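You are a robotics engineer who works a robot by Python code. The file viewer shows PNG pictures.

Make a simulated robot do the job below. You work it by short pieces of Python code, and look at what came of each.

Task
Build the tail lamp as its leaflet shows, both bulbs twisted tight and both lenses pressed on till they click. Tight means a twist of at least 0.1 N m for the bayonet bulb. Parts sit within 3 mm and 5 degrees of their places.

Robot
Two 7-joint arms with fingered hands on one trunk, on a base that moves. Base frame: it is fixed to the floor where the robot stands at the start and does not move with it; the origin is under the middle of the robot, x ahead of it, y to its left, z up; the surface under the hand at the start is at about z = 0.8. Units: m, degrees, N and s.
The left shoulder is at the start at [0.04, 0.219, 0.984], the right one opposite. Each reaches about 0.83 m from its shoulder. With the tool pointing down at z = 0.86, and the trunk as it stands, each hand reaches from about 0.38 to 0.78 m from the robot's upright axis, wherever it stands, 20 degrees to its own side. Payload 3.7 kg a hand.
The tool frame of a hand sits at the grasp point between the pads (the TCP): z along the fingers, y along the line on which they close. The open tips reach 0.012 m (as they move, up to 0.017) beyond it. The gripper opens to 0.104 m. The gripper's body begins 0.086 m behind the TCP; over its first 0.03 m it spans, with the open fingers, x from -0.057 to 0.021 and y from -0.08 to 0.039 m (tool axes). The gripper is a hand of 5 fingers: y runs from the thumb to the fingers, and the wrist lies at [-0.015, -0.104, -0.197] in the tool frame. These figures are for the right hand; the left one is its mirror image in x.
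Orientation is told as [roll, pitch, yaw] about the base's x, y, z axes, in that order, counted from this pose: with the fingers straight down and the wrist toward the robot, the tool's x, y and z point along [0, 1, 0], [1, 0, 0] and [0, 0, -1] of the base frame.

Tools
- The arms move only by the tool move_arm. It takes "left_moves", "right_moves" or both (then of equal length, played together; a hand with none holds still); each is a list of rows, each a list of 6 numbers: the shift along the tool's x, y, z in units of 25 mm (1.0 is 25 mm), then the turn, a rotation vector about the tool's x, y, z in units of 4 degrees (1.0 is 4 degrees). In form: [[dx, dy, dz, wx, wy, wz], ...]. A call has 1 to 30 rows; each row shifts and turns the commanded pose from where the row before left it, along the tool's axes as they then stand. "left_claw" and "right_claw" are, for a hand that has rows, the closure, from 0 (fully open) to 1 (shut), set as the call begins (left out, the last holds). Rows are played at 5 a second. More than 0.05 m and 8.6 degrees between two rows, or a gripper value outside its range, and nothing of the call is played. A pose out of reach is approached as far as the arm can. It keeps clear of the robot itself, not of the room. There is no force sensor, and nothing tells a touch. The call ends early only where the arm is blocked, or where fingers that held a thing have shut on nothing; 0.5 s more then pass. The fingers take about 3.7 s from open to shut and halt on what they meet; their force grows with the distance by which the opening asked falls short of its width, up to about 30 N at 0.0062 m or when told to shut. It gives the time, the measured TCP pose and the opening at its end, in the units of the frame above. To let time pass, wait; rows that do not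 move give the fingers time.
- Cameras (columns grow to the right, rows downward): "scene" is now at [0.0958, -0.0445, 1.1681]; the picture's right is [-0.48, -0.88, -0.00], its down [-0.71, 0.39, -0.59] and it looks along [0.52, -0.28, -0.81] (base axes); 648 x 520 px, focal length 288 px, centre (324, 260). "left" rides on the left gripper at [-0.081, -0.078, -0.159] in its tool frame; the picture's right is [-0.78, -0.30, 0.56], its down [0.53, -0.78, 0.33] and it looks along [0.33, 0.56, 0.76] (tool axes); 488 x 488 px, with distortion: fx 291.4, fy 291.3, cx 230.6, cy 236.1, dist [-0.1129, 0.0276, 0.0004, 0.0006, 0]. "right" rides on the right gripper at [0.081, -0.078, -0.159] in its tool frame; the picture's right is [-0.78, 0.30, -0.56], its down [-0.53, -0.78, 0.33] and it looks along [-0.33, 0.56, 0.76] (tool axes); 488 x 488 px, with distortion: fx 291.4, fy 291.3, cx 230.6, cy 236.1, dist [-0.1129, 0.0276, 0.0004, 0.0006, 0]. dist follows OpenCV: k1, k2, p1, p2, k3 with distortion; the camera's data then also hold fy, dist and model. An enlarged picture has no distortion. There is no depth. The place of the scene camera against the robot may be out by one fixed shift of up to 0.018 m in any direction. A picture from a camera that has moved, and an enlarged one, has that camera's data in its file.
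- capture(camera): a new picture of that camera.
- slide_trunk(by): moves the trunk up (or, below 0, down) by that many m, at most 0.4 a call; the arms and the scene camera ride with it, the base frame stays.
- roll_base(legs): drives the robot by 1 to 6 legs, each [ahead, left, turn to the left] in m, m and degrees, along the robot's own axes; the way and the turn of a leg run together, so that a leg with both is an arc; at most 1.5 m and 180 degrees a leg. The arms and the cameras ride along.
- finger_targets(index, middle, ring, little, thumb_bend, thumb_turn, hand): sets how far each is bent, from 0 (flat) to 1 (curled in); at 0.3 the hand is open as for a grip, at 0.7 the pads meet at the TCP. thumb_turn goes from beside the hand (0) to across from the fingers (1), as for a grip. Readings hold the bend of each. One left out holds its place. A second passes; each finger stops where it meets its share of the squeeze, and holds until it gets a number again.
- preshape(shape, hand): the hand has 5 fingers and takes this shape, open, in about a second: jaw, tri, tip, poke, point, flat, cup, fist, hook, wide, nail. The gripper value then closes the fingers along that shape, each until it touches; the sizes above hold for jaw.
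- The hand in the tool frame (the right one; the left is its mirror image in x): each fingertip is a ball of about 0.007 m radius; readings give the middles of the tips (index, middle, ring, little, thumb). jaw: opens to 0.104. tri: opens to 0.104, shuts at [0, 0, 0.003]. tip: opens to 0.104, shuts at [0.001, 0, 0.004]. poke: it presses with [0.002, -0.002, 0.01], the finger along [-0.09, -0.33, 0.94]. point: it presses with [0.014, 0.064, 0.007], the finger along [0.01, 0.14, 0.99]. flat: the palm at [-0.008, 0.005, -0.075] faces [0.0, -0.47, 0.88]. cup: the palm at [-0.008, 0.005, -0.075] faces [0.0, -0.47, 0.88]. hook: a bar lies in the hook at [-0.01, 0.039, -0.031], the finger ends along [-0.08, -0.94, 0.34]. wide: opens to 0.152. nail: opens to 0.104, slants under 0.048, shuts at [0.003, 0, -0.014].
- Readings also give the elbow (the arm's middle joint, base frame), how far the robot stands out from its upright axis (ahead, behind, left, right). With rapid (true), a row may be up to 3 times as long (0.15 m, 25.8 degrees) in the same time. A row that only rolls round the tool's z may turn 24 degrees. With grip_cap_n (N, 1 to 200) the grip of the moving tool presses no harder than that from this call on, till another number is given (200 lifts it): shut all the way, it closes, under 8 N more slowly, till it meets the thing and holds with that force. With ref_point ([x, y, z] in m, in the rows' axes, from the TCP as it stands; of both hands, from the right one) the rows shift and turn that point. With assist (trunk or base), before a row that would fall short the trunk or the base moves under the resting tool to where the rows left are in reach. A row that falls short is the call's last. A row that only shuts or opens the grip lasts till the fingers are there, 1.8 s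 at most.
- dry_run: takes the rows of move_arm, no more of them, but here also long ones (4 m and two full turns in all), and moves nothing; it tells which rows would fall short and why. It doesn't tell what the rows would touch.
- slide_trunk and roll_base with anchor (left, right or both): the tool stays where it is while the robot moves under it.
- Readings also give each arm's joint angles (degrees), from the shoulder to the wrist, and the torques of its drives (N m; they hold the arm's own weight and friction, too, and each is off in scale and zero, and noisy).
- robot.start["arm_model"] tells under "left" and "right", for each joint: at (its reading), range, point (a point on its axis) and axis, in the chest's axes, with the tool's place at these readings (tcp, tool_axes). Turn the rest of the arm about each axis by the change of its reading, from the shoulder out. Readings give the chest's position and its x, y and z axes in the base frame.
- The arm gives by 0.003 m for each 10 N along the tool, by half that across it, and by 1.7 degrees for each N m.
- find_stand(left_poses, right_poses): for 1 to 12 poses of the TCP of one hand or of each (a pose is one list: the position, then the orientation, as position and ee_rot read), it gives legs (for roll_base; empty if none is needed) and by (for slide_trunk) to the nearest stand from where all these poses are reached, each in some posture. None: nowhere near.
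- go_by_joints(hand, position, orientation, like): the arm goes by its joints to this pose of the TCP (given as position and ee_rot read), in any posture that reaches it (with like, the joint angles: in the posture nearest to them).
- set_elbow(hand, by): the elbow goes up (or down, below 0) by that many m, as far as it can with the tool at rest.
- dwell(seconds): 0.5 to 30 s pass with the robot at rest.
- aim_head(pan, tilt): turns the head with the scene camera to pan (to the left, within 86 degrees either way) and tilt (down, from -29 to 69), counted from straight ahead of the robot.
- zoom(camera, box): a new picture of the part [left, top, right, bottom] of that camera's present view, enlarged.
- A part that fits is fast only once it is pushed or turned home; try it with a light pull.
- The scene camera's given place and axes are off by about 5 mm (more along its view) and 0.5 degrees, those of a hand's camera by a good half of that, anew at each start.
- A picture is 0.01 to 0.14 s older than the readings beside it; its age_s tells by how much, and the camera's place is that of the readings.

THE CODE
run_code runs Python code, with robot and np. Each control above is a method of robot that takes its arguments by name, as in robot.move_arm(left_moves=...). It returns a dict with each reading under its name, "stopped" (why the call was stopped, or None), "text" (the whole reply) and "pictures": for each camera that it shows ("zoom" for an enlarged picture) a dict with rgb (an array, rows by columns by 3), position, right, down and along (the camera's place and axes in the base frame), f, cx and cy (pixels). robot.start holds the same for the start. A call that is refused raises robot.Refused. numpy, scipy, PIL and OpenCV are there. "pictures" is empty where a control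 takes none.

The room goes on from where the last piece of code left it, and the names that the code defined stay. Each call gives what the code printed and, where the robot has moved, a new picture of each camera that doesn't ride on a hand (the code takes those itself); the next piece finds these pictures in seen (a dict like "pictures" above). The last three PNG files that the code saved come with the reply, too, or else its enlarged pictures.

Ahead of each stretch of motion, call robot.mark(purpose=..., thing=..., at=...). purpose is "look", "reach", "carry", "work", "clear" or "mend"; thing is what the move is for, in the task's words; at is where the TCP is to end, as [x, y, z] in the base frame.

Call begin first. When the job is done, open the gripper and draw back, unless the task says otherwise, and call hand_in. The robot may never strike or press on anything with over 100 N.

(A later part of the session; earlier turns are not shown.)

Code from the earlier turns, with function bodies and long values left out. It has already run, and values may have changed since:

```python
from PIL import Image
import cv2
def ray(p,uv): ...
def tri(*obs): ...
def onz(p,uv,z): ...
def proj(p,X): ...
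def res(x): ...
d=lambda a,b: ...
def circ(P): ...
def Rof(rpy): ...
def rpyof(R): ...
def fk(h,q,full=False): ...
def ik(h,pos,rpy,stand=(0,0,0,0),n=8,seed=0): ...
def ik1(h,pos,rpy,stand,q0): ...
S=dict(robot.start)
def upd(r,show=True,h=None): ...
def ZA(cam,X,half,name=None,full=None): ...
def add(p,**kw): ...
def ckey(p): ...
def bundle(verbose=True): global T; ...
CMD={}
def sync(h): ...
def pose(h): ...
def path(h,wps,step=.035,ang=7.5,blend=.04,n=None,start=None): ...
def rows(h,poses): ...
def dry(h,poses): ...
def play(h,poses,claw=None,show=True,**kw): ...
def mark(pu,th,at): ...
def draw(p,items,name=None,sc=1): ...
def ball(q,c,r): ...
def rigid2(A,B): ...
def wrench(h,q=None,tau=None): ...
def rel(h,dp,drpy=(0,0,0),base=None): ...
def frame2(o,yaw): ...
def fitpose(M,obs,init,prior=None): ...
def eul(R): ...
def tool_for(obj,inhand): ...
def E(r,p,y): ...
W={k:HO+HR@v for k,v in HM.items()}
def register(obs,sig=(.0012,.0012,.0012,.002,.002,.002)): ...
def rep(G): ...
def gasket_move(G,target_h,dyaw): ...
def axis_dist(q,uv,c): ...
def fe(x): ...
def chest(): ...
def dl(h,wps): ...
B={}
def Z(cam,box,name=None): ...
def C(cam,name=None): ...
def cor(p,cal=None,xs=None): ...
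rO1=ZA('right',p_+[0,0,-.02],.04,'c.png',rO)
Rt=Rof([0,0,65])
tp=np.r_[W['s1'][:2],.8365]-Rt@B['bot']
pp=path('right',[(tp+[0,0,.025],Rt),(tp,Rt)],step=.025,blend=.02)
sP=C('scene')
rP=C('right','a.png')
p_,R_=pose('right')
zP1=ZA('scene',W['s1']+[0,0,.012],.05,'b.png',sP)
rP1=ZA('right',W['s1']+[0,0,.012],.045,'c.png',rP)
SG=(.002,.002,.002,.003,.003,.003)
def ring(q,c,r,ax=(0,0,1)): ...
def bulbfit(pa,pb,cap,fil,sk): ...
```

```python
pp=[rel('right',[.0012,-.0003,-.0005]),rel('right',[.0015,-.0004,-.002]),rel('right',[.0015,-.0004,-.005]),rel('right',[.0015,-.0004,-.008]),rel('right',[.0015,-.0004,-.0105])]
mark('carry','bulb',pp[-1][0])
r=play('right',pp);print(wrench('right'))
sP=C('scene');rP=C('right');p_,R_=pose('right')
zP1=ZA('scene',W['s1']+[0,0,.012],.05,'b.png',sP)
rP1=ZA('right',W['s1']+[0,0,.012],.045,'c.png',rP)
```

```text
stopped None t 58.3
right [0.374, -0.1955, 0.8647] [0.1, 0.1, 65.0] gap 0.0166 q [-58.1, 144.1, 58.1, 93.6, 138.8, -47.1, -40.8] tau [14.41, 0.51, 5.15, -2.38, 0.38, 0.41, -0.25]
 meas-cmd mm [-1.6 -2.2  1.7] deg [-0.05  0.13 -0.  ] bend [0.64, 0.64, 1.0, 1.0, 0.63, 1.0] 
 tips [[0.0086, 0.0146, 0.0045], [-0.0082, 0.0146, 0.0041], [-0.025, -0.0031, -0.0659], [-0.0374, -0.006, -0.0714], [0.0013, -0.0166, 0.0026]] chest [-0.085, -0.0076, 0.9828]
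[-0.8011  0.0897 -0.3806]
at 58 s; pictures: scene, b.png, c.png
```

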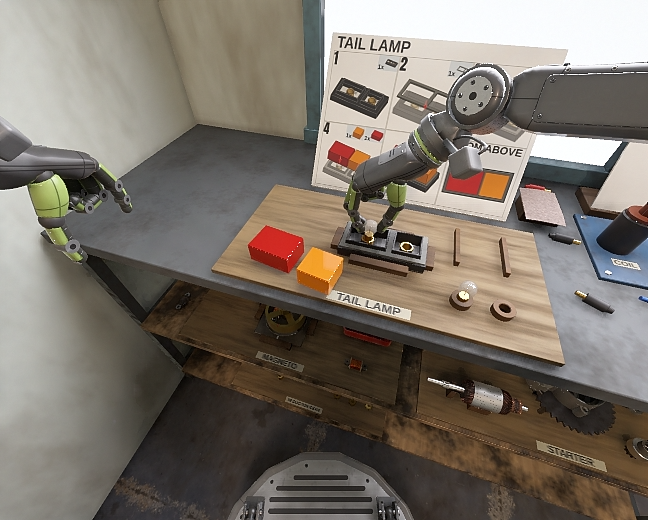

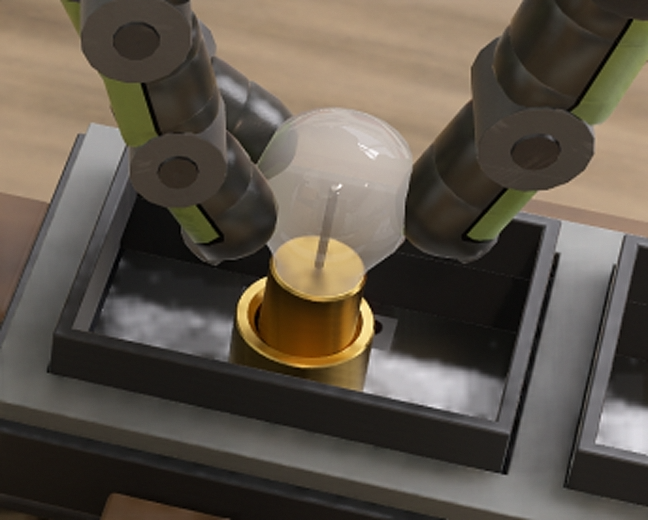

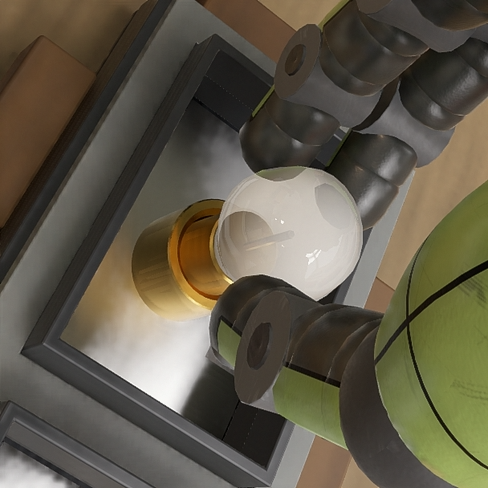

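```python
pp=[rel('right',[0,0,-z]) for z in (.002,.005,.007)]
mark('work','bulb',pp[-1][0]+[0,0,-.003])
r=play('right',pp);w=wrench('right');print(w)
for i in range(3):
    if w[0]>-.45: break
    r=play('right',[rel('right',[0,0,-.0018])]);w=wrench('right');print(w)
sP=C('scene');rP=C('right');p_,R_=pose('right')
zP1=ZA('scene',W['s1']+[0,0,.012],.05,'b.png',sP)
rP1=ZA('right',W['s1']+[0,0,.012],.045,'c.png',rP)
```

```text
stopped None t 59.2
right [0.376, -0.1938, 0.856] [0.1, 0.1, 65.1] gap 0.0165 q [-58.9, 144.2, 57.9, 93.6, 138.5, -46.3, -41.0] tau [15.62, 0.3, 4.88, -3.15, 0.13, 0.68, -0.24]
 meas-cmd mm [ 0.4 -0.5 -0. ] deg [-0.05  0.13  0.1 ] bend [0.64, 0.64, 1.0, 1.0, 0.63, 1.0] 
 tips [[0.0086, 0.0146, 0.0045], [-0.0092, 0.0144, 0.0039], [-0.025, -0.0031, -0.0659], [-0.0374, -0.006, -0.0714], [0.0013, -0.0166, 0.0026]] chest [-0.0852, -0.0074, 0.9828]
[-0.7816 -0.2541 -0.109 ]
stopped None t 59.8
right [0.3743, -0.1935, 0.8553] [0.0, 0.1, 65.0] gap 0.0181 q [-58.9, 144.2, 57.8, 93.8, 138.4, -46.0, -40.9] tau [14.47, 1.34, 4.35, -2.87, 0.16, 0.37, -0.22]
 meas-cmd mm [-1.3 -0.2  1.1] deg [-0.09  0.04  0.  ] bend [0.64, 0.65, 1.0, 1.0, 0.63, 1.0] 
 tips [[0.0086, 0.0146, 0.0045], [-0.009, 0.0152, 0.0034], [-0.025, -0.0031, -0.0659], [-0.0374, -0.006, -0.0714], [0.0013, -0.0166, 0.0026]] chest [-0.0852, -0.0073, 0.9828]
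[-0.5644 -0.0633 -0.2277]
stopped None t 60.2
right [0.3741, -0.1936, 0.8549] [0.0, 0.0, 65.0] gap 0.019 q [-59.0, 144.1, 57.8, 93.9, 138.3, -45.9, -40.9] tau [12.76, 0.48, 3.49, -2.22, -0.04, 0.01, -0.34]
 meas-cmd mm [-1.5 -0.3  2.5] deg [ 0. -0.  0.] bend [0.64, 0.65, 1.0, 1.0, 0.62, 1.0] 
 tips [[0.0086, 0.0146, 0.0045], [-0.009, 0.0152, 0.0034], [-0.025, -0.0031, -0.0659], [-0.0374, -0.006, -0.0714], [0.0014, -0.0163, 0.0015]] chest [-0.0855, -0.0072, 0.9829]
[-0.1868 -0.0446 -0.3921]
at 60 s; pictures: scene, b.png, c.png
```

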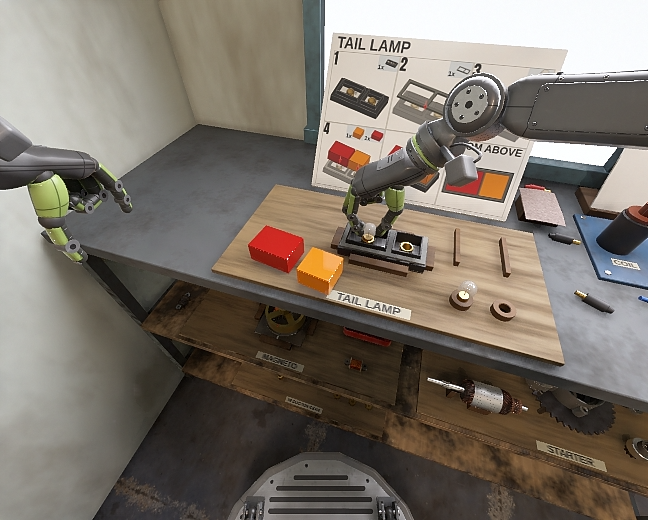

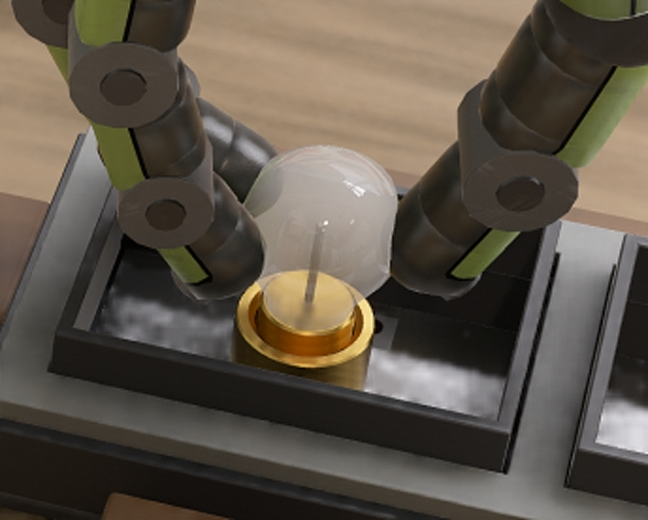

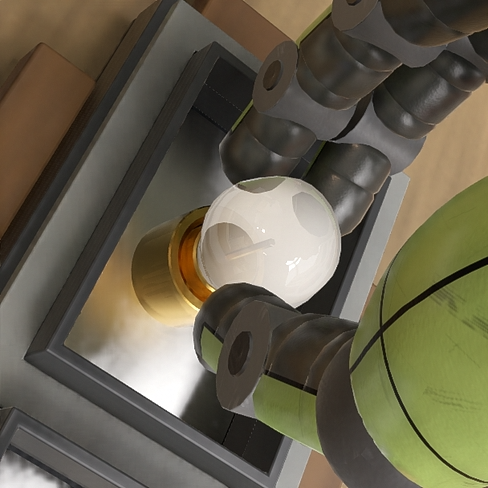

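```python
def twist(h,deg,n=3,c=(.0003,0,0),**kw):
    p0,Rc=CMD[h];cw=p0+Rc@np.array(c);pp=[]
    for i in range(1,n+1):
        Rz=E(0,0,deg*i/n);pp.append((cw+Rz@(p0-cw),Rz@Rc))
    r=play(h,pp,show=False,**kw);p,R=pose(h)
    print(r['stopped'],'yaw cmd',rpyof(CMD[h][1])[2].round(1),r[h+'_ee_rot'],'d',((p-CMD[h][0])*1000).round(1),'tau',r[h+'_joint torques'][4:],'w',wrench(h).round(2),'q',np.round(r[h+'_joint angles']),'\n   tips',(np.array(r[h+'_fingertips'])[[0,1,4]]*1000).round(1).tolist())
    return r
mark('work','bulb',CMD['right'][0])
for i in range(2):
    r=twist('right',-20)
sP=C('scene');rP=C('right');p_,R_=pose('right')
zP1=ZA('scene',W['s1']+[0,0,.012],.05,'b.png',sP)
rP1=ZA('right',W['s1']+[0,0,.012],.045,'c.png',rP)
```

```text
None yaw cmd 45.0 [0.1, -0.1, 45.1] d [-0.1 -1.   2.3] tau [-0.39, 0.34, -0.34] w [-0.3  -0.41 -0.12] q [-51. 145.  49. 103. 126. -33. -10.] 
   tips [[8.6, 14.6, 4.5], [-8.1, 14.7, 2.7], [0.0, -16.0, 1.7]]
None yaw cmd 25.0 [0.2, 0.1, 25.0] d [-0.2 -0.5  2.4] tau [-0.28, 0.33, -0.21] w [-0.38 -0.1  -0.19] q [-48. 147.  48. 109.  98. -33.  35.] 
   tips [[8.6, 14.6, 4.5], [-9.1, 14.4, 3.0], [0.0, -17.5, 2.9]]
at 62 s; pictures: scene, b.png, c.png
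```

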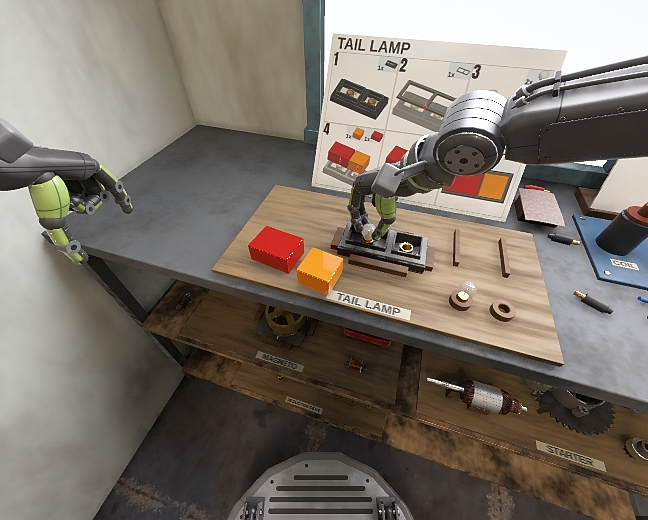

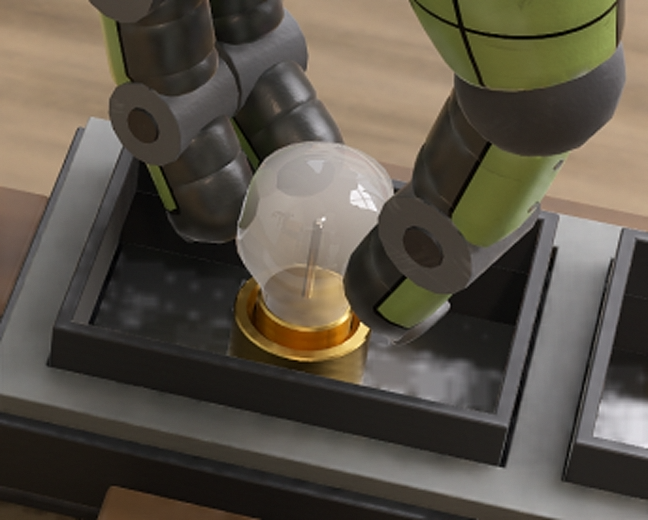

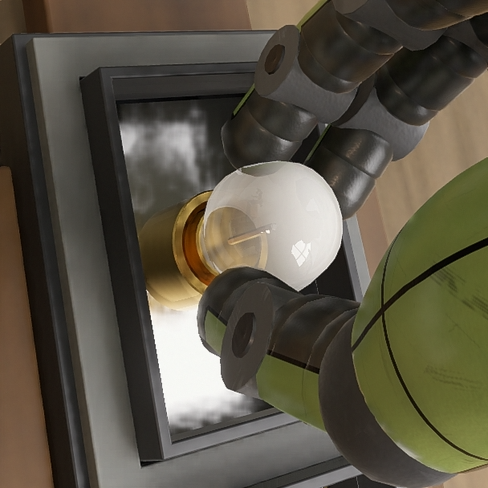

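```python
for i in range(2):
    r=twist('right',-18)
    if r['stopped'] or r['right_joint torques'][6]>0.0: break
sP=C('scene');rP=C('right');p_,R_=pose('right')
zP2=ZA('scene',W['s1']+[0,0,.012],.05,'b.png',sP)
rP2=ZA('right',W['s1']+[0,0,.012],.045,'c.png',rP)
```

```text
None yaw cmd 7.0 [0.0, -0.1, 7.1] d [-0.3 -0.4  2.2] tau [-0.4, -0.23, -0.27] w [-0.17 -0.43 -0.02] q [-52. 147.  56. 113.  80. -48.  66.] 
   tips [[8.6, 14.6, 4.5], [-8.7, 14.0, 4.2], [-0.4, -16.3, 2.1]]
None yaw cmd -11.0 [0.2, -0.1, -11.0] d [-1.2 -0.1  1.9] tau [-0.59, -0.56, -0.22] w [-0.48 -0.63  0.2 ] q [-64. 147.  73. 113.  71. -72.  84.] 
   tips [[9.0, 14.6, 2.6], [-9.1, 15.3, 3.9], [-1.1, -16.5, 2.7]]
at 64 s; pictures: scene, b.png, c.png
```

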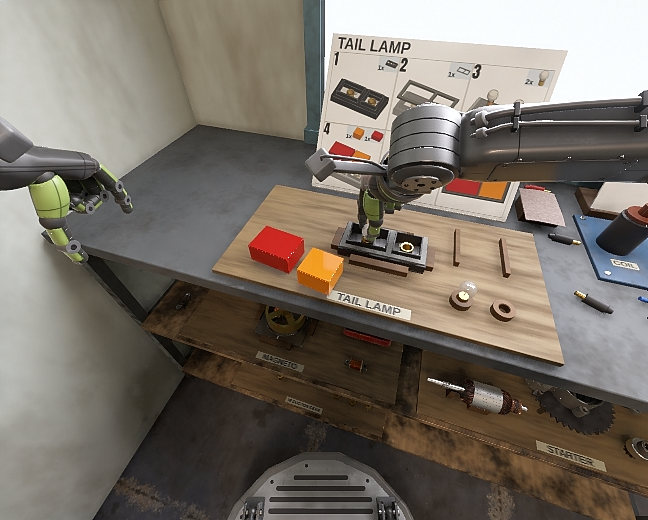

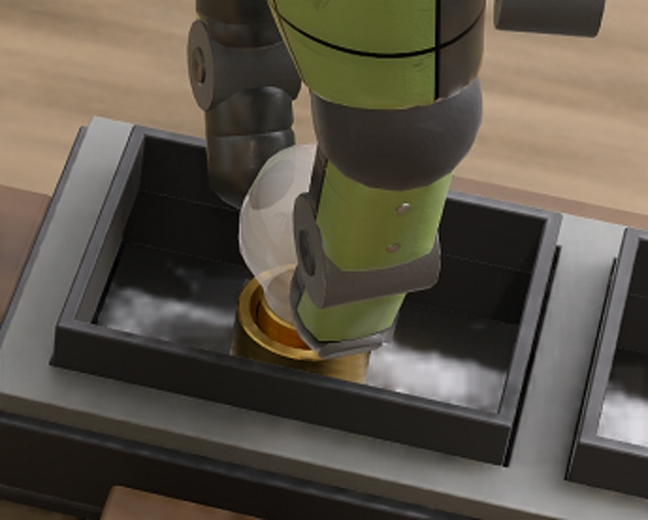

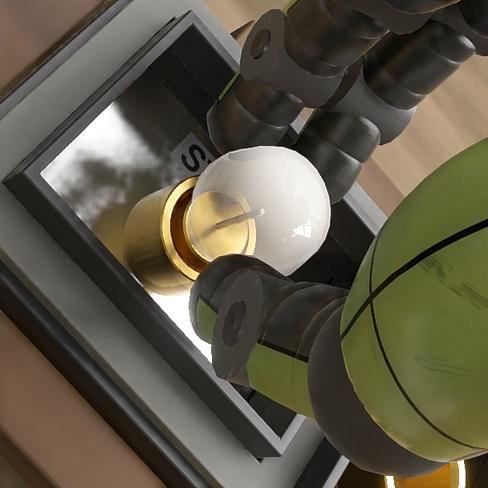

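```python
FREE=[('left',[119.9,-2.0,-62.0,76.1,75.2,-115.2,73.1],[[-0.48,0.36,-0.08]]),
('left',[81.3,40.3,-58.3,69.7,106.0,-91.8,-55.4],[[0.54,0.57,-0.07]]),
('left',[77.3,37.8,-59.1,72.2,102.8,-86.0,-52.1],[[0.41,0.74,-0.12]]),
('left',[79.6,37.6,-60,71.4,104,-86.8,-51.7],[[0.42,0.61,-0.16],[0.42,0.59,-0.09]]),
('left',[79.3,33.2,-60.7,69.1,102,-85,-50.5],[[0.32,0.78,0.07],[0.41,0.6,-0.08]]),
('left',[86.4,27.9,-73.5,103.9,56.3,-89.4,69.9],[[-0.4,0.56,-0.07]]),
('left',[86,26.4,-74.5,104.4,53.7,-93.1,76.8],[[-0.56,0.21,0.03],[-0.5,0.45,0.01],[-0.49,0.33,-0.1]]),
('left',[88.3,75.1,-56.2,125.5,83.7,-88.6,41.3],[[-0.33,0.91,-0.02],[-0.29,0.85,-0.04],[-0.34,0.83,-0.02]]),
('right',[14.3,108.1,35,85.4,106,-102,5.9],[[0.09,0.71,-0.21],[0.08,0.68,-0.2]]),
('right',[-36.1,131.7,42.5,110.3,144.9,-47.7,-42.5],[[0.56,0.48,-0.24]]),
('right',[-43.5,129.6,43.2,113,137.8,-42.2,-41.3],[[0.46,0.46,-0.22]]),
('right',[-38.6,130,47,109.6,141.8,-50.2,-39.6],[[0.6,0.47,-0.24],[0.54,0.48,-0.2]]),
('right',[-57.2,144.2,58.4,93.4,139.3,-48,-40.4],[[0.52,0.47,-0.2]])]
def greg(h,q):
    t,R,P,A=fk(h,q,True);up=np.array([0,0,1.]);m=1 if h=='right' else -1
    Y=np.zeros((3,10))
    Y[:,0]=A[4:]@np.cross(R[:,1],up);Y[:,1]=m*A[4:]@np.cross(R[:,0],up)
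    Y[0,2 if h=='right' else 9]=A[4]@np.cross(A[5],up)
    o=3 if h=='right' else 6;Y[:,o:o+3]=np.eye(3)
    return Y,R,A,P
Ys=[];bs=[]
for h,q,tt in FREE:
    for t_ in tt: Ys.append(greg(h,q)[0]);bs.append(t_)
Ys=np.vstack(Ys+[np.diag([0,0,.2,.5,.5,.5,.5,.5,.5,.2])]);bs=np.r_[np.concatenate(bs),np.zeros(10)]
GP=np.linalg.lstsq(Ys,bs,rcond=None)[0];print(GP,(Ys@GP-bs)[:-10].reshape(-1,3).std(0));print((Ys@GP-bs)[:-10].reshape(-1,3)[-7:])
def ext(h,q=None,tau=None):
    q=S[h+'_joint angles'] if q is None else q;tau=np.array(S[h+'_joint torques'][4:] if tau is None else tau)
    Y,R,A,P=greg(h,q);M=-R.T@np.linalg.solve(A[4:],tau-Y@GP);m=1 if h=='right' else -1
    Fz=M[0]/.104;Fx=(M[1]+m*.015*Fz)/.21;return dict(up=round(-Fz,1),Fx=round(Fx,1),Tz=round(M[2]+.104*Fx,3))
for q,t_ in [([-58.1,144.1,58.1,93.6,138.8,-47.1,-40.8],[.38,.41,-.25]),([-58.9,144.2,57.9,93.6,138.5,-46.3,-41],[.13,.68,-.24]),([-58.9,144.2,57.9,93.6,138.5,-46.3,-41],[.16,.37,-.22]),([-59,144.1,57.8,93.9,138.3,-45.9,-40.9],[-.04,.01,-.34]),([-51,145,49,103,126,-33,-10],[-.39,.34,-.34]),([-48,147,48,109,98,-33,35],[-.28,.33,-.21]),([-52,147,56,113,80,-48,66],[-.4,-.23,-.27]),([-64,147,73,113,71,-72,84],[-.59,-.56,-.22])]: print(ext('right',q,t_))
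def canon(p,ref):
    k=ref['f']/p['f'];M=np.array([[k,0,ref['cx']-k*p['cx']],[0,k,ref['cy']-k*p['cy']]]);return cv2.warpAffine(p['rgb'],M,(488,488),flags=cv2.INTER_CUBIC)
ims=[canon(p,rO1) for p in (rO1,rP1,rP2)]
for im in ims:
    for c in [(228,354),(273,31),(268,229),(217,243)]: cv2.drawMarker(im,c,(255,0,0),cv2.MARKER_CROSS,9,1)
Image.fromarray(np.hstack([im[:,100:430] for im in ims])).resize((1485,732)).save('a.png')
```

```text
[ 0.5612 -0.0126 -0.3228 -0.0253  0.0655 -0.2015  0.0201  0.2974 -0.0348 -0.0011] [0.0502 0.0964 0.0536]
[[ 0.03   -0.0874  0.0026]
 [ 0.04   -0.0574 -0.0074]
 [-0.028   0.0064  0.0315]
 [ 0.0342  0.0339  0.0112]
 [-0.0674  0.0343  0.0307]
 [-0.0074  0.0243 -0.0093]
 [ 0.005   0.0295 -0.0089]]
{'up': np.float64(1.6), 'Fx': np.float64(0.2), 'Tz': np.float64(0.021)}
{'up': np.float64(1.9), 'Fx': np.float64(1.9), 'Tz': np.float64(-0.084)}
{'up': np.float64(4.0), 'Fx': np.float64(0.8), 'Tz': np.float64(-0.076)}
{'up': np.float64(7.6), 'Fx': np.float64(0.5), 'Tz': np.float64(0.053)}
{'up': np.float64(4.5), 'Fx': np.float64(4.0), 'Tz': np.float64(-0.11)}
{'up': np.float64(-2.0), 'Fx': np.float64(2.5), 'Tz': np.float64(-0.115)}
{'up': np.float64(-0.2), 'Fx': np.float64(2.4), 'Tz': np.float64(-0.048)}
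{'up': np.float64(-2.1), 'Fx': np.float64(2.8), 'Tz': np.float64(-0.12)}
at 64 s; pictures: a.png
```

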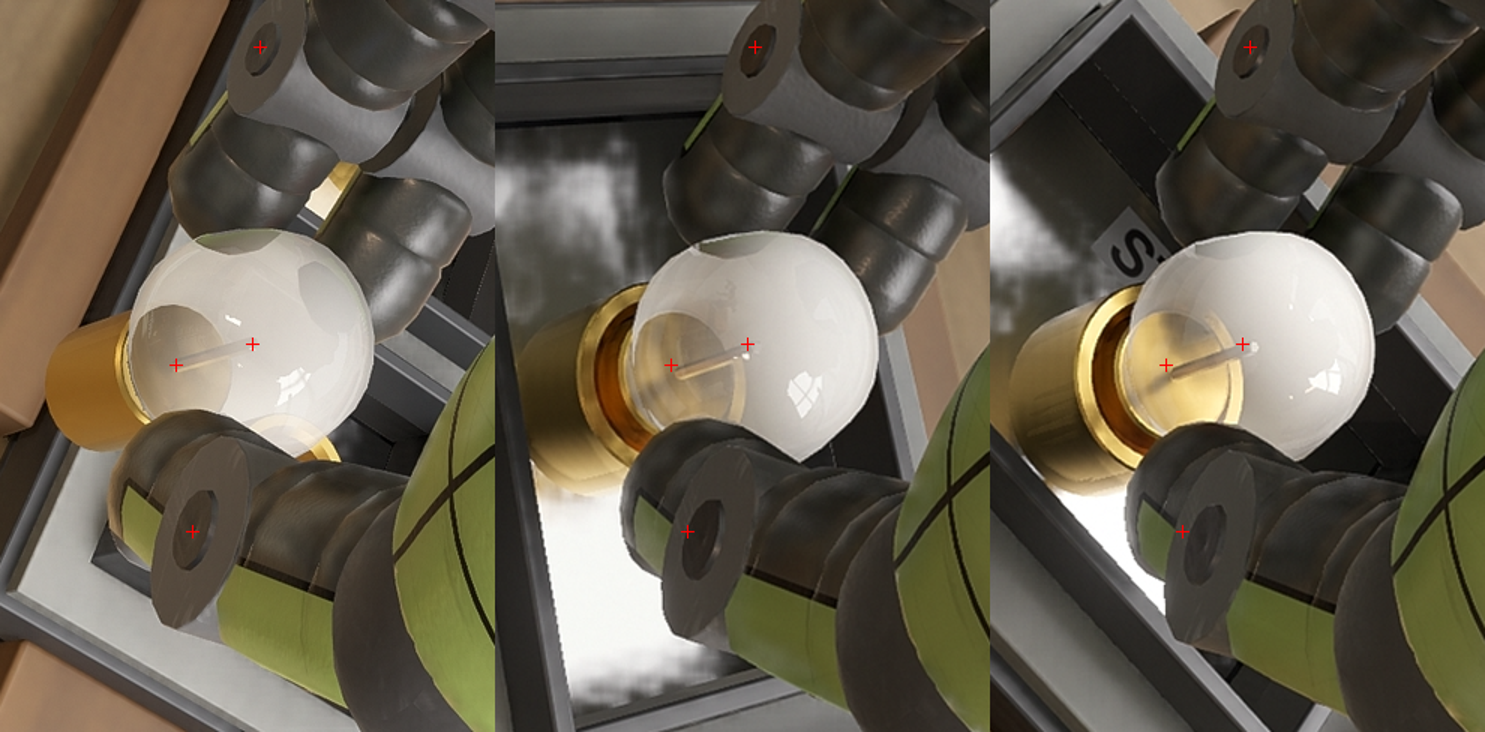

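```python
ZPRESS=CMD['right'][0][2]
pp=[rel('right',[0,0,z]) for z in (.002,.0045)]
mark('work','bulb',pp[-1][0])
r=play('right',pp);print(ext('right'))
sP=C('scene');rP=C('right');p_,R_=pose('right')
zP3=ZA('scene',W['s1']+[0,0,.012],.05,'b.png',sP)
rP3=ZA('right',W['s1']+[0,0,.012],.045,None,rP)
def cmp(ps,name='a.png',marks=[(228,354),(273,31),(268,229),(217,243)]):
    ims=[canon(p,rO1) for p in ps]
    for im in ims:
        for c in marks: cv2.drawMarker(im,c,(255,0,0),cv2.MARKER_CROSS,9,1)
    Image.fromarray(np.hstack([im[:,100:430] for im in ims])).resize((495*len(ims),732)).save(name)
cmp([rP2,rP3])
```

```text
stopped None t 65.1
right [0.3736, -0.1927, 0.8567] [0.0, 0.1, -10.8] gap 0.0176 q [-64.1, 146.7, 72.8, 113.4, 71.7, -72.0, 83.4] tau [15.05, -1.04, 4.86, -2.71, -0.8, -0.63, -0.22]
 meas-cmd mm [-1.7  0.8 -0.2] deg [0.02 0.1  0.2 ] bend [0.65, 0.64, 1.0, 1.0, 0.63, 1.0] 
 tips [[0.0087, 0.0146, 0.0043], [-0.0091, 0.0153, 0.0039], [-0.025, -0.0031, -0.0659], [-0.0374, -0.006, -0.0714], [-0.0001, -0.0154, 0.0017]] chest [-0.0842, -0.0077, 0.9856]
{'up': np.float64(-4.1), 'Fx': np.float64(3.4), 'Tz': np.float64(-0.124)}
at 65 s; pictures: scene, b.png, a.png
```

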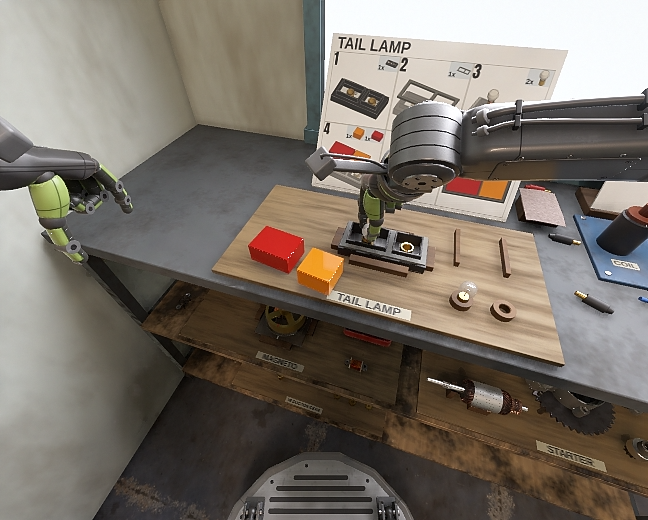

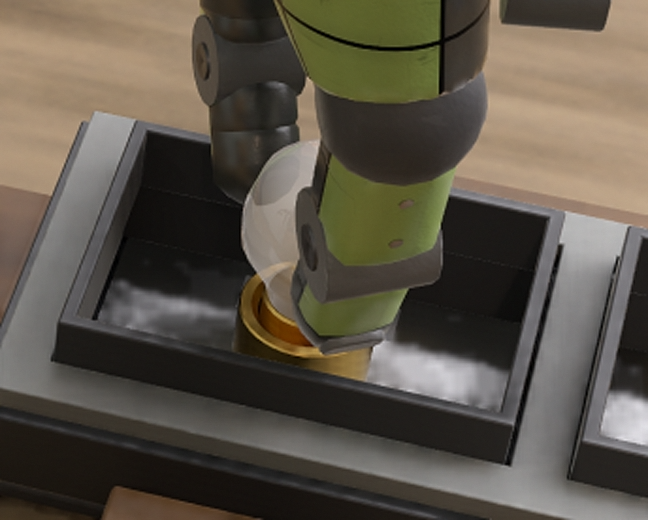

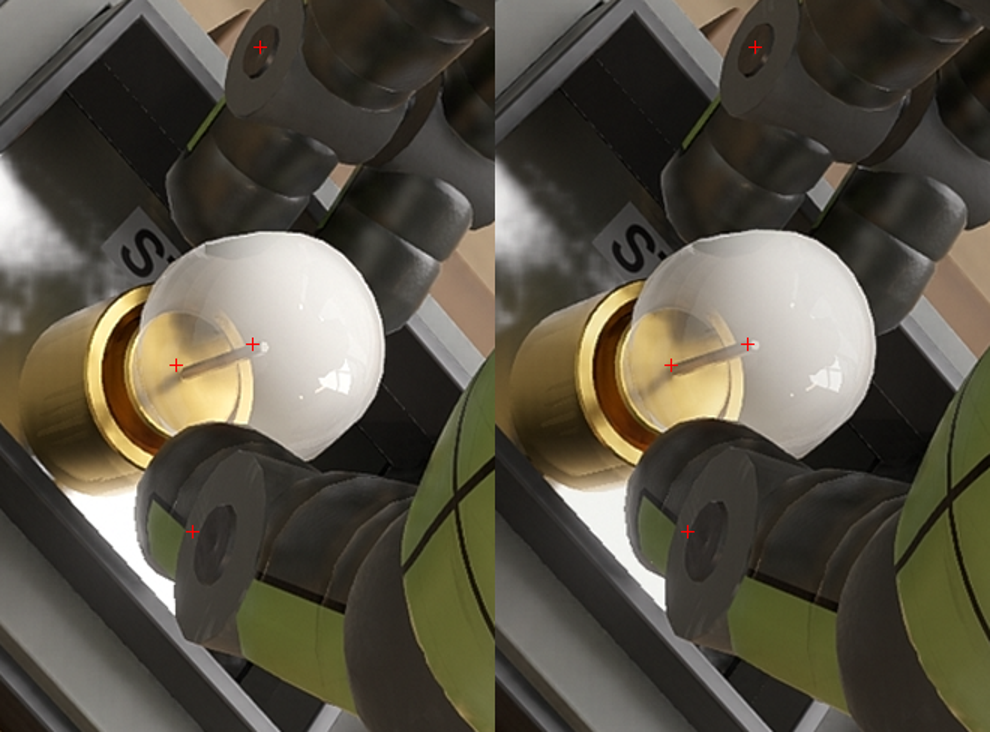

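```python
pp=[rel('right',[0,0,.0025])]
mark('work','bulb',pp[-1][0])
r=play('right',pp);print(ext('right'))
sP=C('scene');rP=C('right');p_,R_=pose('right')
zP4=ZA('scene',W['s1']+[0,0,.012],.05,'b.png',sP)
rP4=ZA('right',W['s1']+[0,0,.012],.045,None,rP)
cmp([rP2,rP3,rP4])
```

```text
stopped None t 65.6
right [0.3739, -0.1948, 0.8583] [0.0, 0.1, -10.8] gap 0.0178 q [-63.9, 146.8, 72.9, 113.1, 72.0, -72.1, 83.1] tau [15.63, -0.45, 5.82, -3.27, -0.92, -0.28, -0.21]
 meas-cmd mm [-1.4 -1.3 -1.1] deg [0.02 0.1  0.2 ] bend [0.64, 0.64, 1.0, 1.0, 0.63, 1.0] 
 tips [[0.0089, 0.0153, 0.0036], [-0.0091, 0.0153, 0.0039], [-0.025, -0.0031, -0.0659], [-0.0374, -0.006, -0.0714], [0.0002, -0.0168, 0.0034]] chest [-0.0846, -0.008, 0.9856]
{'up': np.float64(-5.7), 'Fx': np.float64(2.2), 'Tz': np.float64(-0.055)}
at 66 s; pictures: scene, b.png, a.png
```

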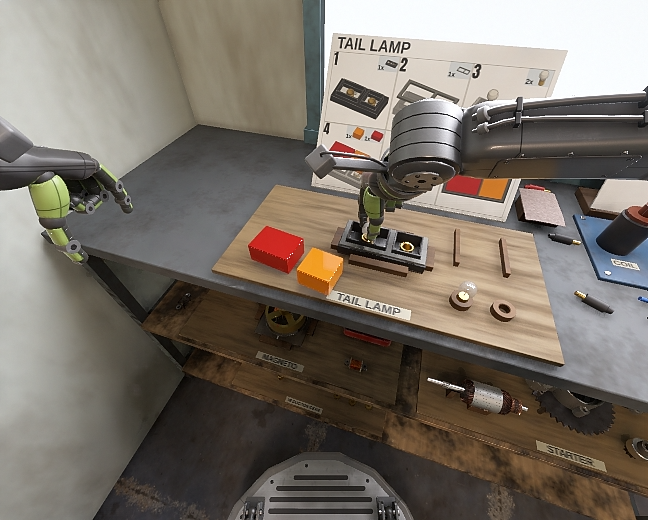

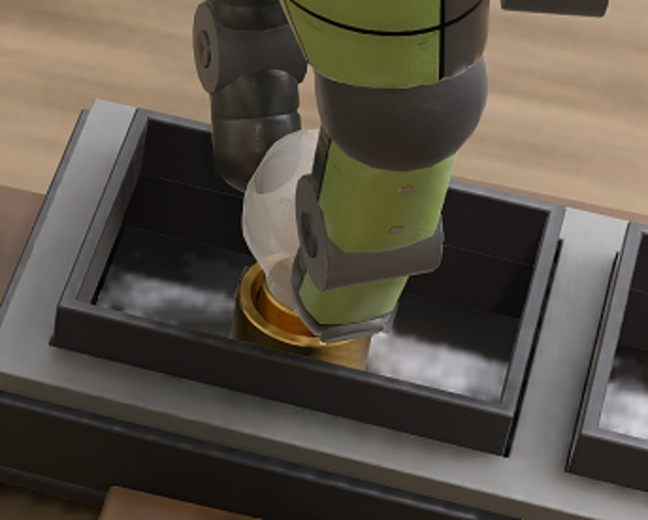

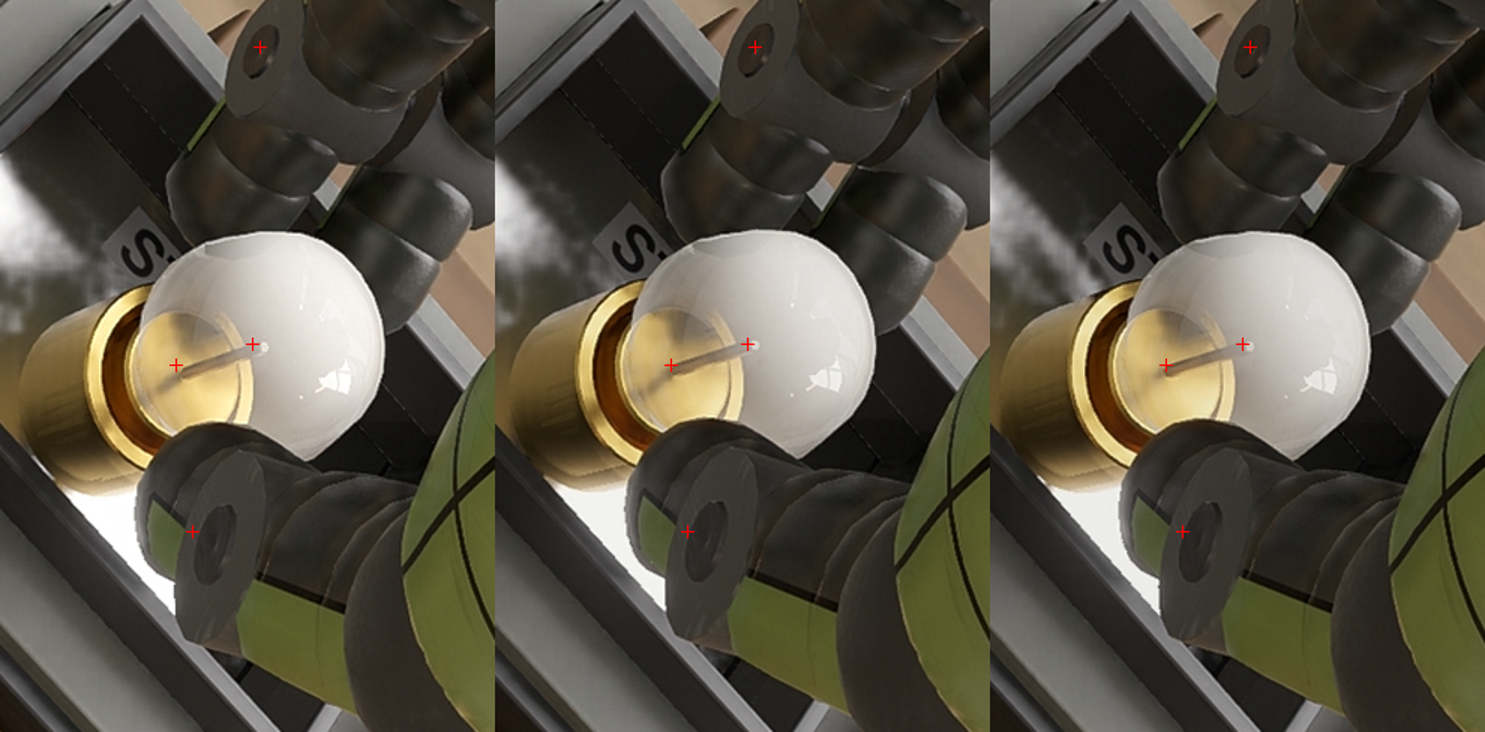

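```python
pp=[rel('right',[0,0,-.003]),rel('right',[0,0,-.0055])]
mark('work','bulb',pp[-1][0])
r=play('right',pp,claw=1,grip_cap_n=24);print(ext('right'))
r=robot.dry_run(right_moves=[[0,0,0,0,0,.25]]*10);print(r['text'][:200])
r=twist('right',-3,n=1)
def avg_tau(h,n=5):
    L=[S[h+'_joint torques'][4:]]
    for i in range(n-1):
        r=upd(robot.dwell(seconds=.5),False);L.append(r[h+'_joint torques'][4:])
    print(L);return np.mean(L,0)
tauA=avg_tau('right',4);print(tauA,ext('right',None,tauA))
sP=C('scene');rP=C('right');p_,R_=pose('right')
zP5=ZA('scene',W['s1']+[0,0,.012],.05,'b.png',sP)
rP5=ZA('right',W['s1']+[0,0,.012],.045,None,rP)
cmp([rP2,rP5])
```

```text
stopped None t 66.3
right [0.3744, -0.1923, 0.8545] [0.1, 0.0, -10.7] gap 0.016 q [-64.8, 146.6, 73.6, 113.2, 71.3, -72.5, 83.2] tau [14.74, -1.1, 4.85, -3.14, -0.97, -0.55, -0.2]
 meas-cmd mm [-0.9  1.2  0.6] deg [ 0.1  -0.02  0.3 ] bend [0.65, 0.66, 1.0, 1.0, 0.63, 1.0] 
 tips [[0.0085, 0.0147, 0.0048], [-0.0115, 0.0129, 0.0026], [-0.025, -0.0031, -0.0659], [-0.0374, -0.006, -0.0714], [0.0003, -0.0168, 0.0026]] chest [-0.0851, -0.0085, 0.9832]
{'up': np.float64(-5.9), 'Fx': np.float64(3.2), 'Tz': np.float64(-0.122)}
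every row is in reach
right fingertips at the last pose, as now bent (base frame): [[0.392, -0.192, 0.85], [0.383, -0.209, 0.851], [0.362, -0.216, 0.92], [0.356, -0.227, 0.925], [0.36, -0.189, 0.851]]
None yaw cmd -14.0 [0.5, 0.1, -13.3] d [-0.9  0.8  1.1] tau [-1.34, -1.41, -0.21] w [-1.21 -1.34  0.74] q [-67. 147.  76. 113.  70. -75.  85.] 
   tips [[8.5, 14.7, 4.8], [-10.7, 13.6, 3.3], [0.1, -16.0, 2.4]]
[[-1.34, -1.41, -0.21], [-1.21, -1.35, -0.25], [-1.22, -1.39, -0.26], [-1.18, -1.38, -0.24]]
[-1.2375 -1.3825 -0.24  ] {'up': np.float64(-7.9), 'Fx': np.float64(6.6), 'Tz': np.float64(-0.233)}
at 68 s; pictures: scene, b.png, a.png
```

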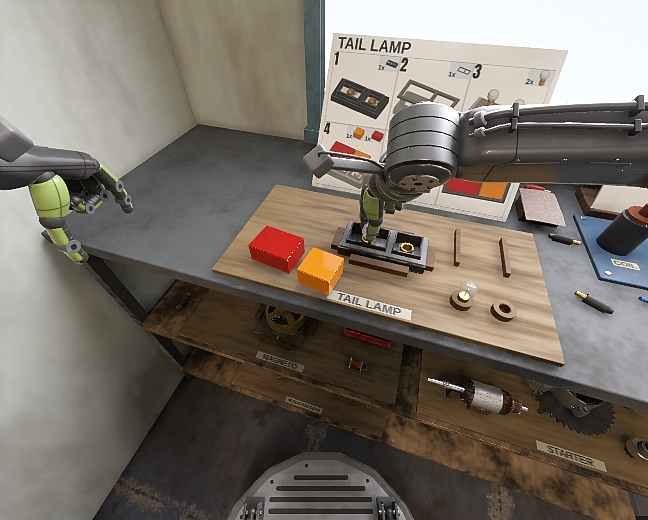

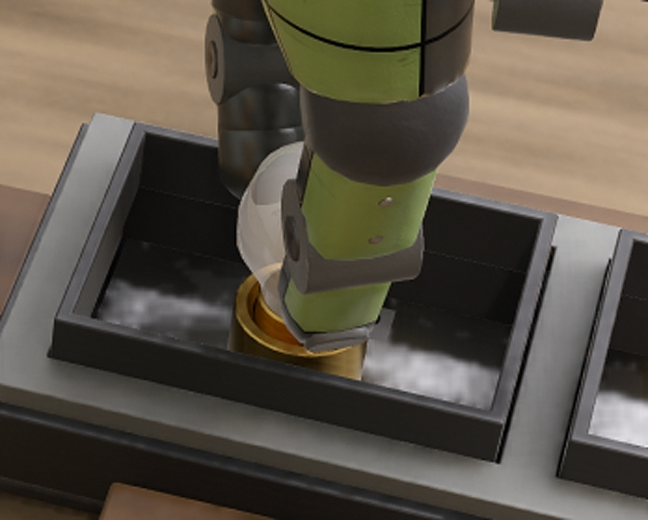

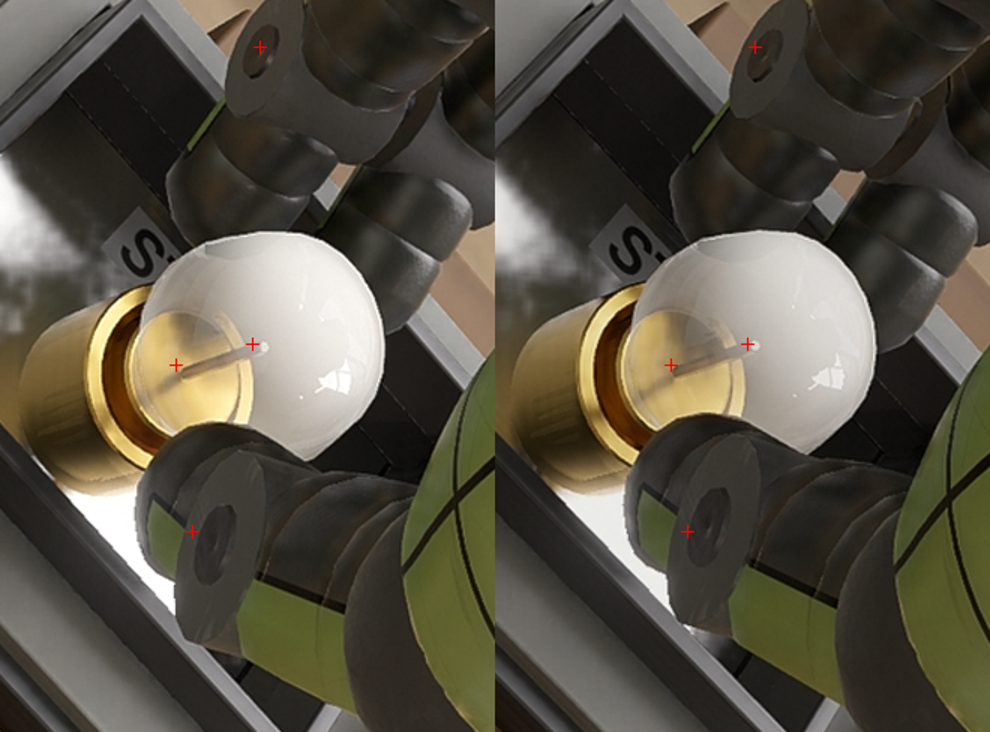

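```python
mark('reach','bulb',CMD['right'][0]+[0,0,.002])
r=play('right',[CMD['right']],claw=.67)
tauB=np.array(S['right_joint torques'][4:]);print(tauB,ext('right'))
FREE.append(('right',S['right_joint angles'],[tauB.tolist()]))
p0,Rc=CMD['right']
pp=path('right',[(p0+[-.0005,0,.002],[0,0,65])],ang=8.2)
r=play('right',pp);print(ext('right'))
FREE.append(('right',S['right_joint angles'],[S['right_joint torques'][4:]]))
sP=C('scene');rP=C('right');p_,R_=pose('right')
zP6=ZA('scene',W['s1']+[0,0,.012],.05,'b.png',sP)
rP6=ZA('right',W['s1']+[0,0,.012],.045,None,rP)
cmp([rO1,rP6])
```

```text
stopped None t 69.8
right [0.3753, -0.1968, 0.8549] [0.2, 0.1, -13.9] gap 0.0343 q [-66.5, 146.7, 75.6, 113.1, 70.4, -75.8, 85.5] tau [14.04, 0.76, 5.2, -1.72, -0.6, 0.02, -0.23]
 meas-cmd mm [ 0.  -3.3  1. ] deg [0.22 0.05 0.1 ] bend [0.56, 0.57, 0.96, 0.96, 0.56, 1.0] 
 tips [[0.0091, 0.0249, 0.0036], [-0.0085, 0.0248, 0.0041], [-0.0246, -0.0082, -0.0565], [-0.0357, -0.0083, -0.0619], [0.0003, -0.0245, 0.0034]] chest [-0.0847, -0.0079, 0.9831]
[-0.6   0.02 -0.23] {'up': np.float64(-2.7), 'Fx': np.float64(0.6), 'Tz': np.float64(0.021)}
stopped None t 72.6
right [0.375, -0.1935, 0.8569] [0.0, 0.1, 64.9] gap 0.0343 q [-64.1, 141.8, 65.8, 93.9, 130.9, -49.7, -36.2] tau [14.85, 1.33, 5.92, -2.05, 0.37, 0.49, -0.16]
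 meas-cmd mm [ 0.2 -0.   1. ] deg [-0.09  0.04 -0.1 ] bend [0.56, 0.57, 0.95, 0.96, 0.56, 1.0] 
 tips [[0.0091, 0.0244, 0.0042], [-0.0085, 0.0248, 0.0041], [-0.0246, -0.0069, -0.0551], [-0.036, -0.0089, -0.0603], [0.0003, -0.0245, 0.0034]] chest [-0.0846, -0.0079, 0.9826]
{'up': np.float64(1.6), 'Fx': np.float64(0.4), 'Tz': np.float64(-0.1)}
at 73 s; pictures: scene, b.png, a.png
```

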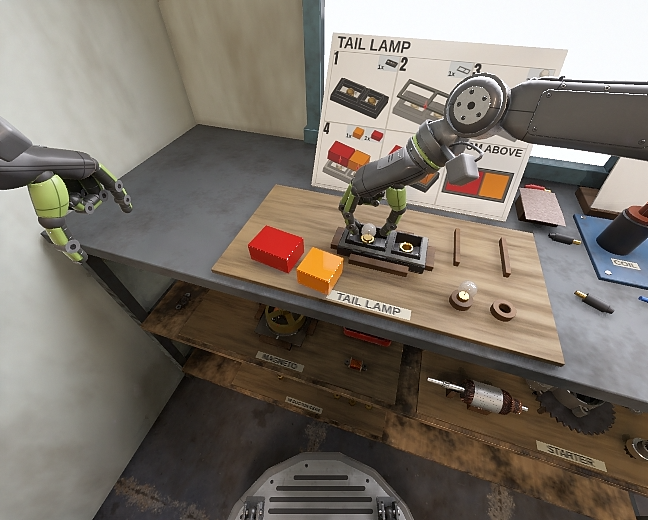

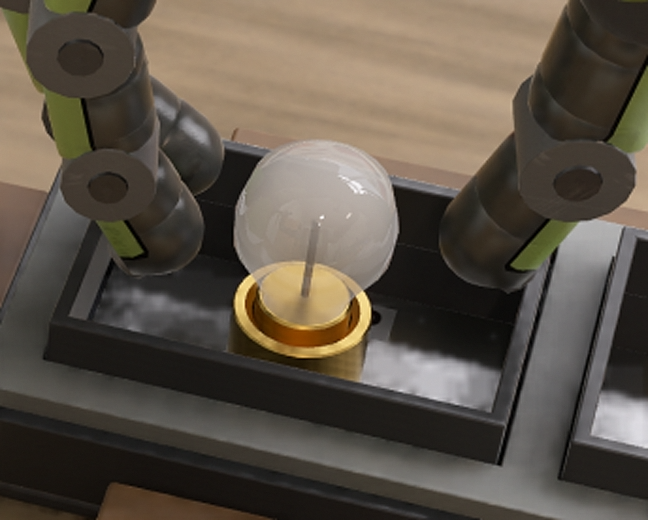

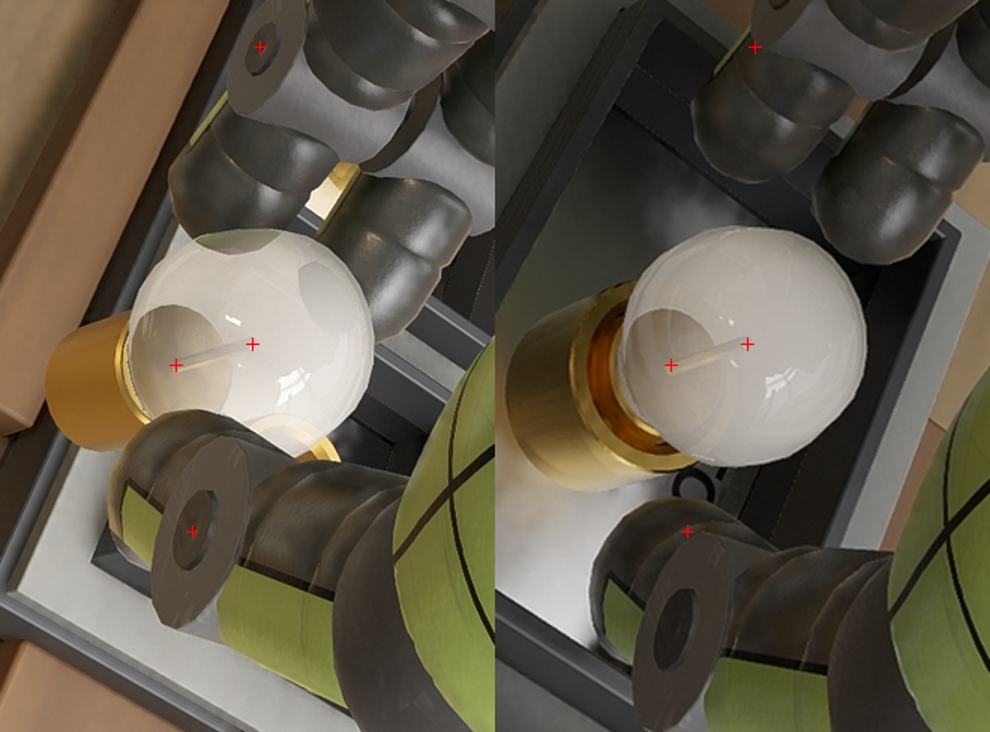

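```python
t1=rel('right',[0,0,-.001])
mark('work','bulb',t1[0])
r=play('right',[t1]*5,claw=1,grip_cap_n=22);print(ext('right'))
def look(sk,h=.05):
    sP=C('scene');rP=C('right');return ZA('scene',W[sk]+[0,0,.012],h,None,sP),ZA('right',W[sk]+[0,0,.012],.045,None,rP)
A0=look('s1')
r=twist('right',-11,n=2);print(ext('right'));A1=look('s1')
r=twist('right',-11,n=2);print(ext('right'));A2=look('s1')
cmp([A0[1],A1[1],A2[1]])
Image.fromarray(np.hstack([a[0]['rgb'][120:380,210:420] for a in (A0,A1,A2)])).resize((1512,624),Image.BICUBIC).save('b.png')
```

```text
stopped None t 74.9
right [0.3744, -0.1933, 0.8544] [0.2, 0.0, 64.8] gap 0.0159 q [-64.3, 141.8, 65.8, 94.0, 130.8, -49.5, -36.0] tau [15.32, 0.59, 5.74, -2.49, 0.31, 0.31, -0.28]
 meas-cmd mm [-0.4  0.2 -0.5] deg [ 0.08  0.18 -0.2 ] bend [0.63, 0.65, 1.0, 1.0, 0.62, 1.0] 
 tips [[0.0094, 0.0153, 0.0038], [-0.0092, 0.0159, 0.0027], [-0.0251, -0.0058, -0.0649], [-0.0359, -0.0066, -0.0694], [0.0001, -0.0165, 0.0022]] chest [-0.0845, -0.0078, 0.9826]
{'up': np.float64(2.8), 'Fx': np.float64(0.2), 'Tz': np.float64(0.047)}
None yaw cmd 54.0 [0.2, -0.2, 54.1] d [-0.8  0.5 -0.4] tau [-0.27, 0.49, -0.26] w [-0.42 -0.38 -0.04] q [-59. 142.  60.  99. 126. -42. -21.] 
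   tips [[8.9, 14.0, 3.5], [-9.3, 14.7, 3.6], [-2.4, -16.0, 1.9]]
{'up': np.float64(4.2), 'Fx': np.float64(3.1), 'Tz': np.float64(-0.153)}
None yaw cmd 43.0 [0.1, -0.4, 43.2] d [-0.5 -0.  -0.3] tau [-0.25, 0.63, -0.24] w [-0.62 -0.25 -0.11] q [-52. 144.  51. 104. 120. -34.  -4.] 
   tips [[10.2, 13.4, 4.7], [-9.3, 14.7, 3.6], [-4.8, -16.4, 1.8]]
{'up': np.float64(0.6), 'Fx': np.float64(3.6), 'Tz': np.float64(-0.163)}
at 77 s; pictures: scene, a.png, b.png
```

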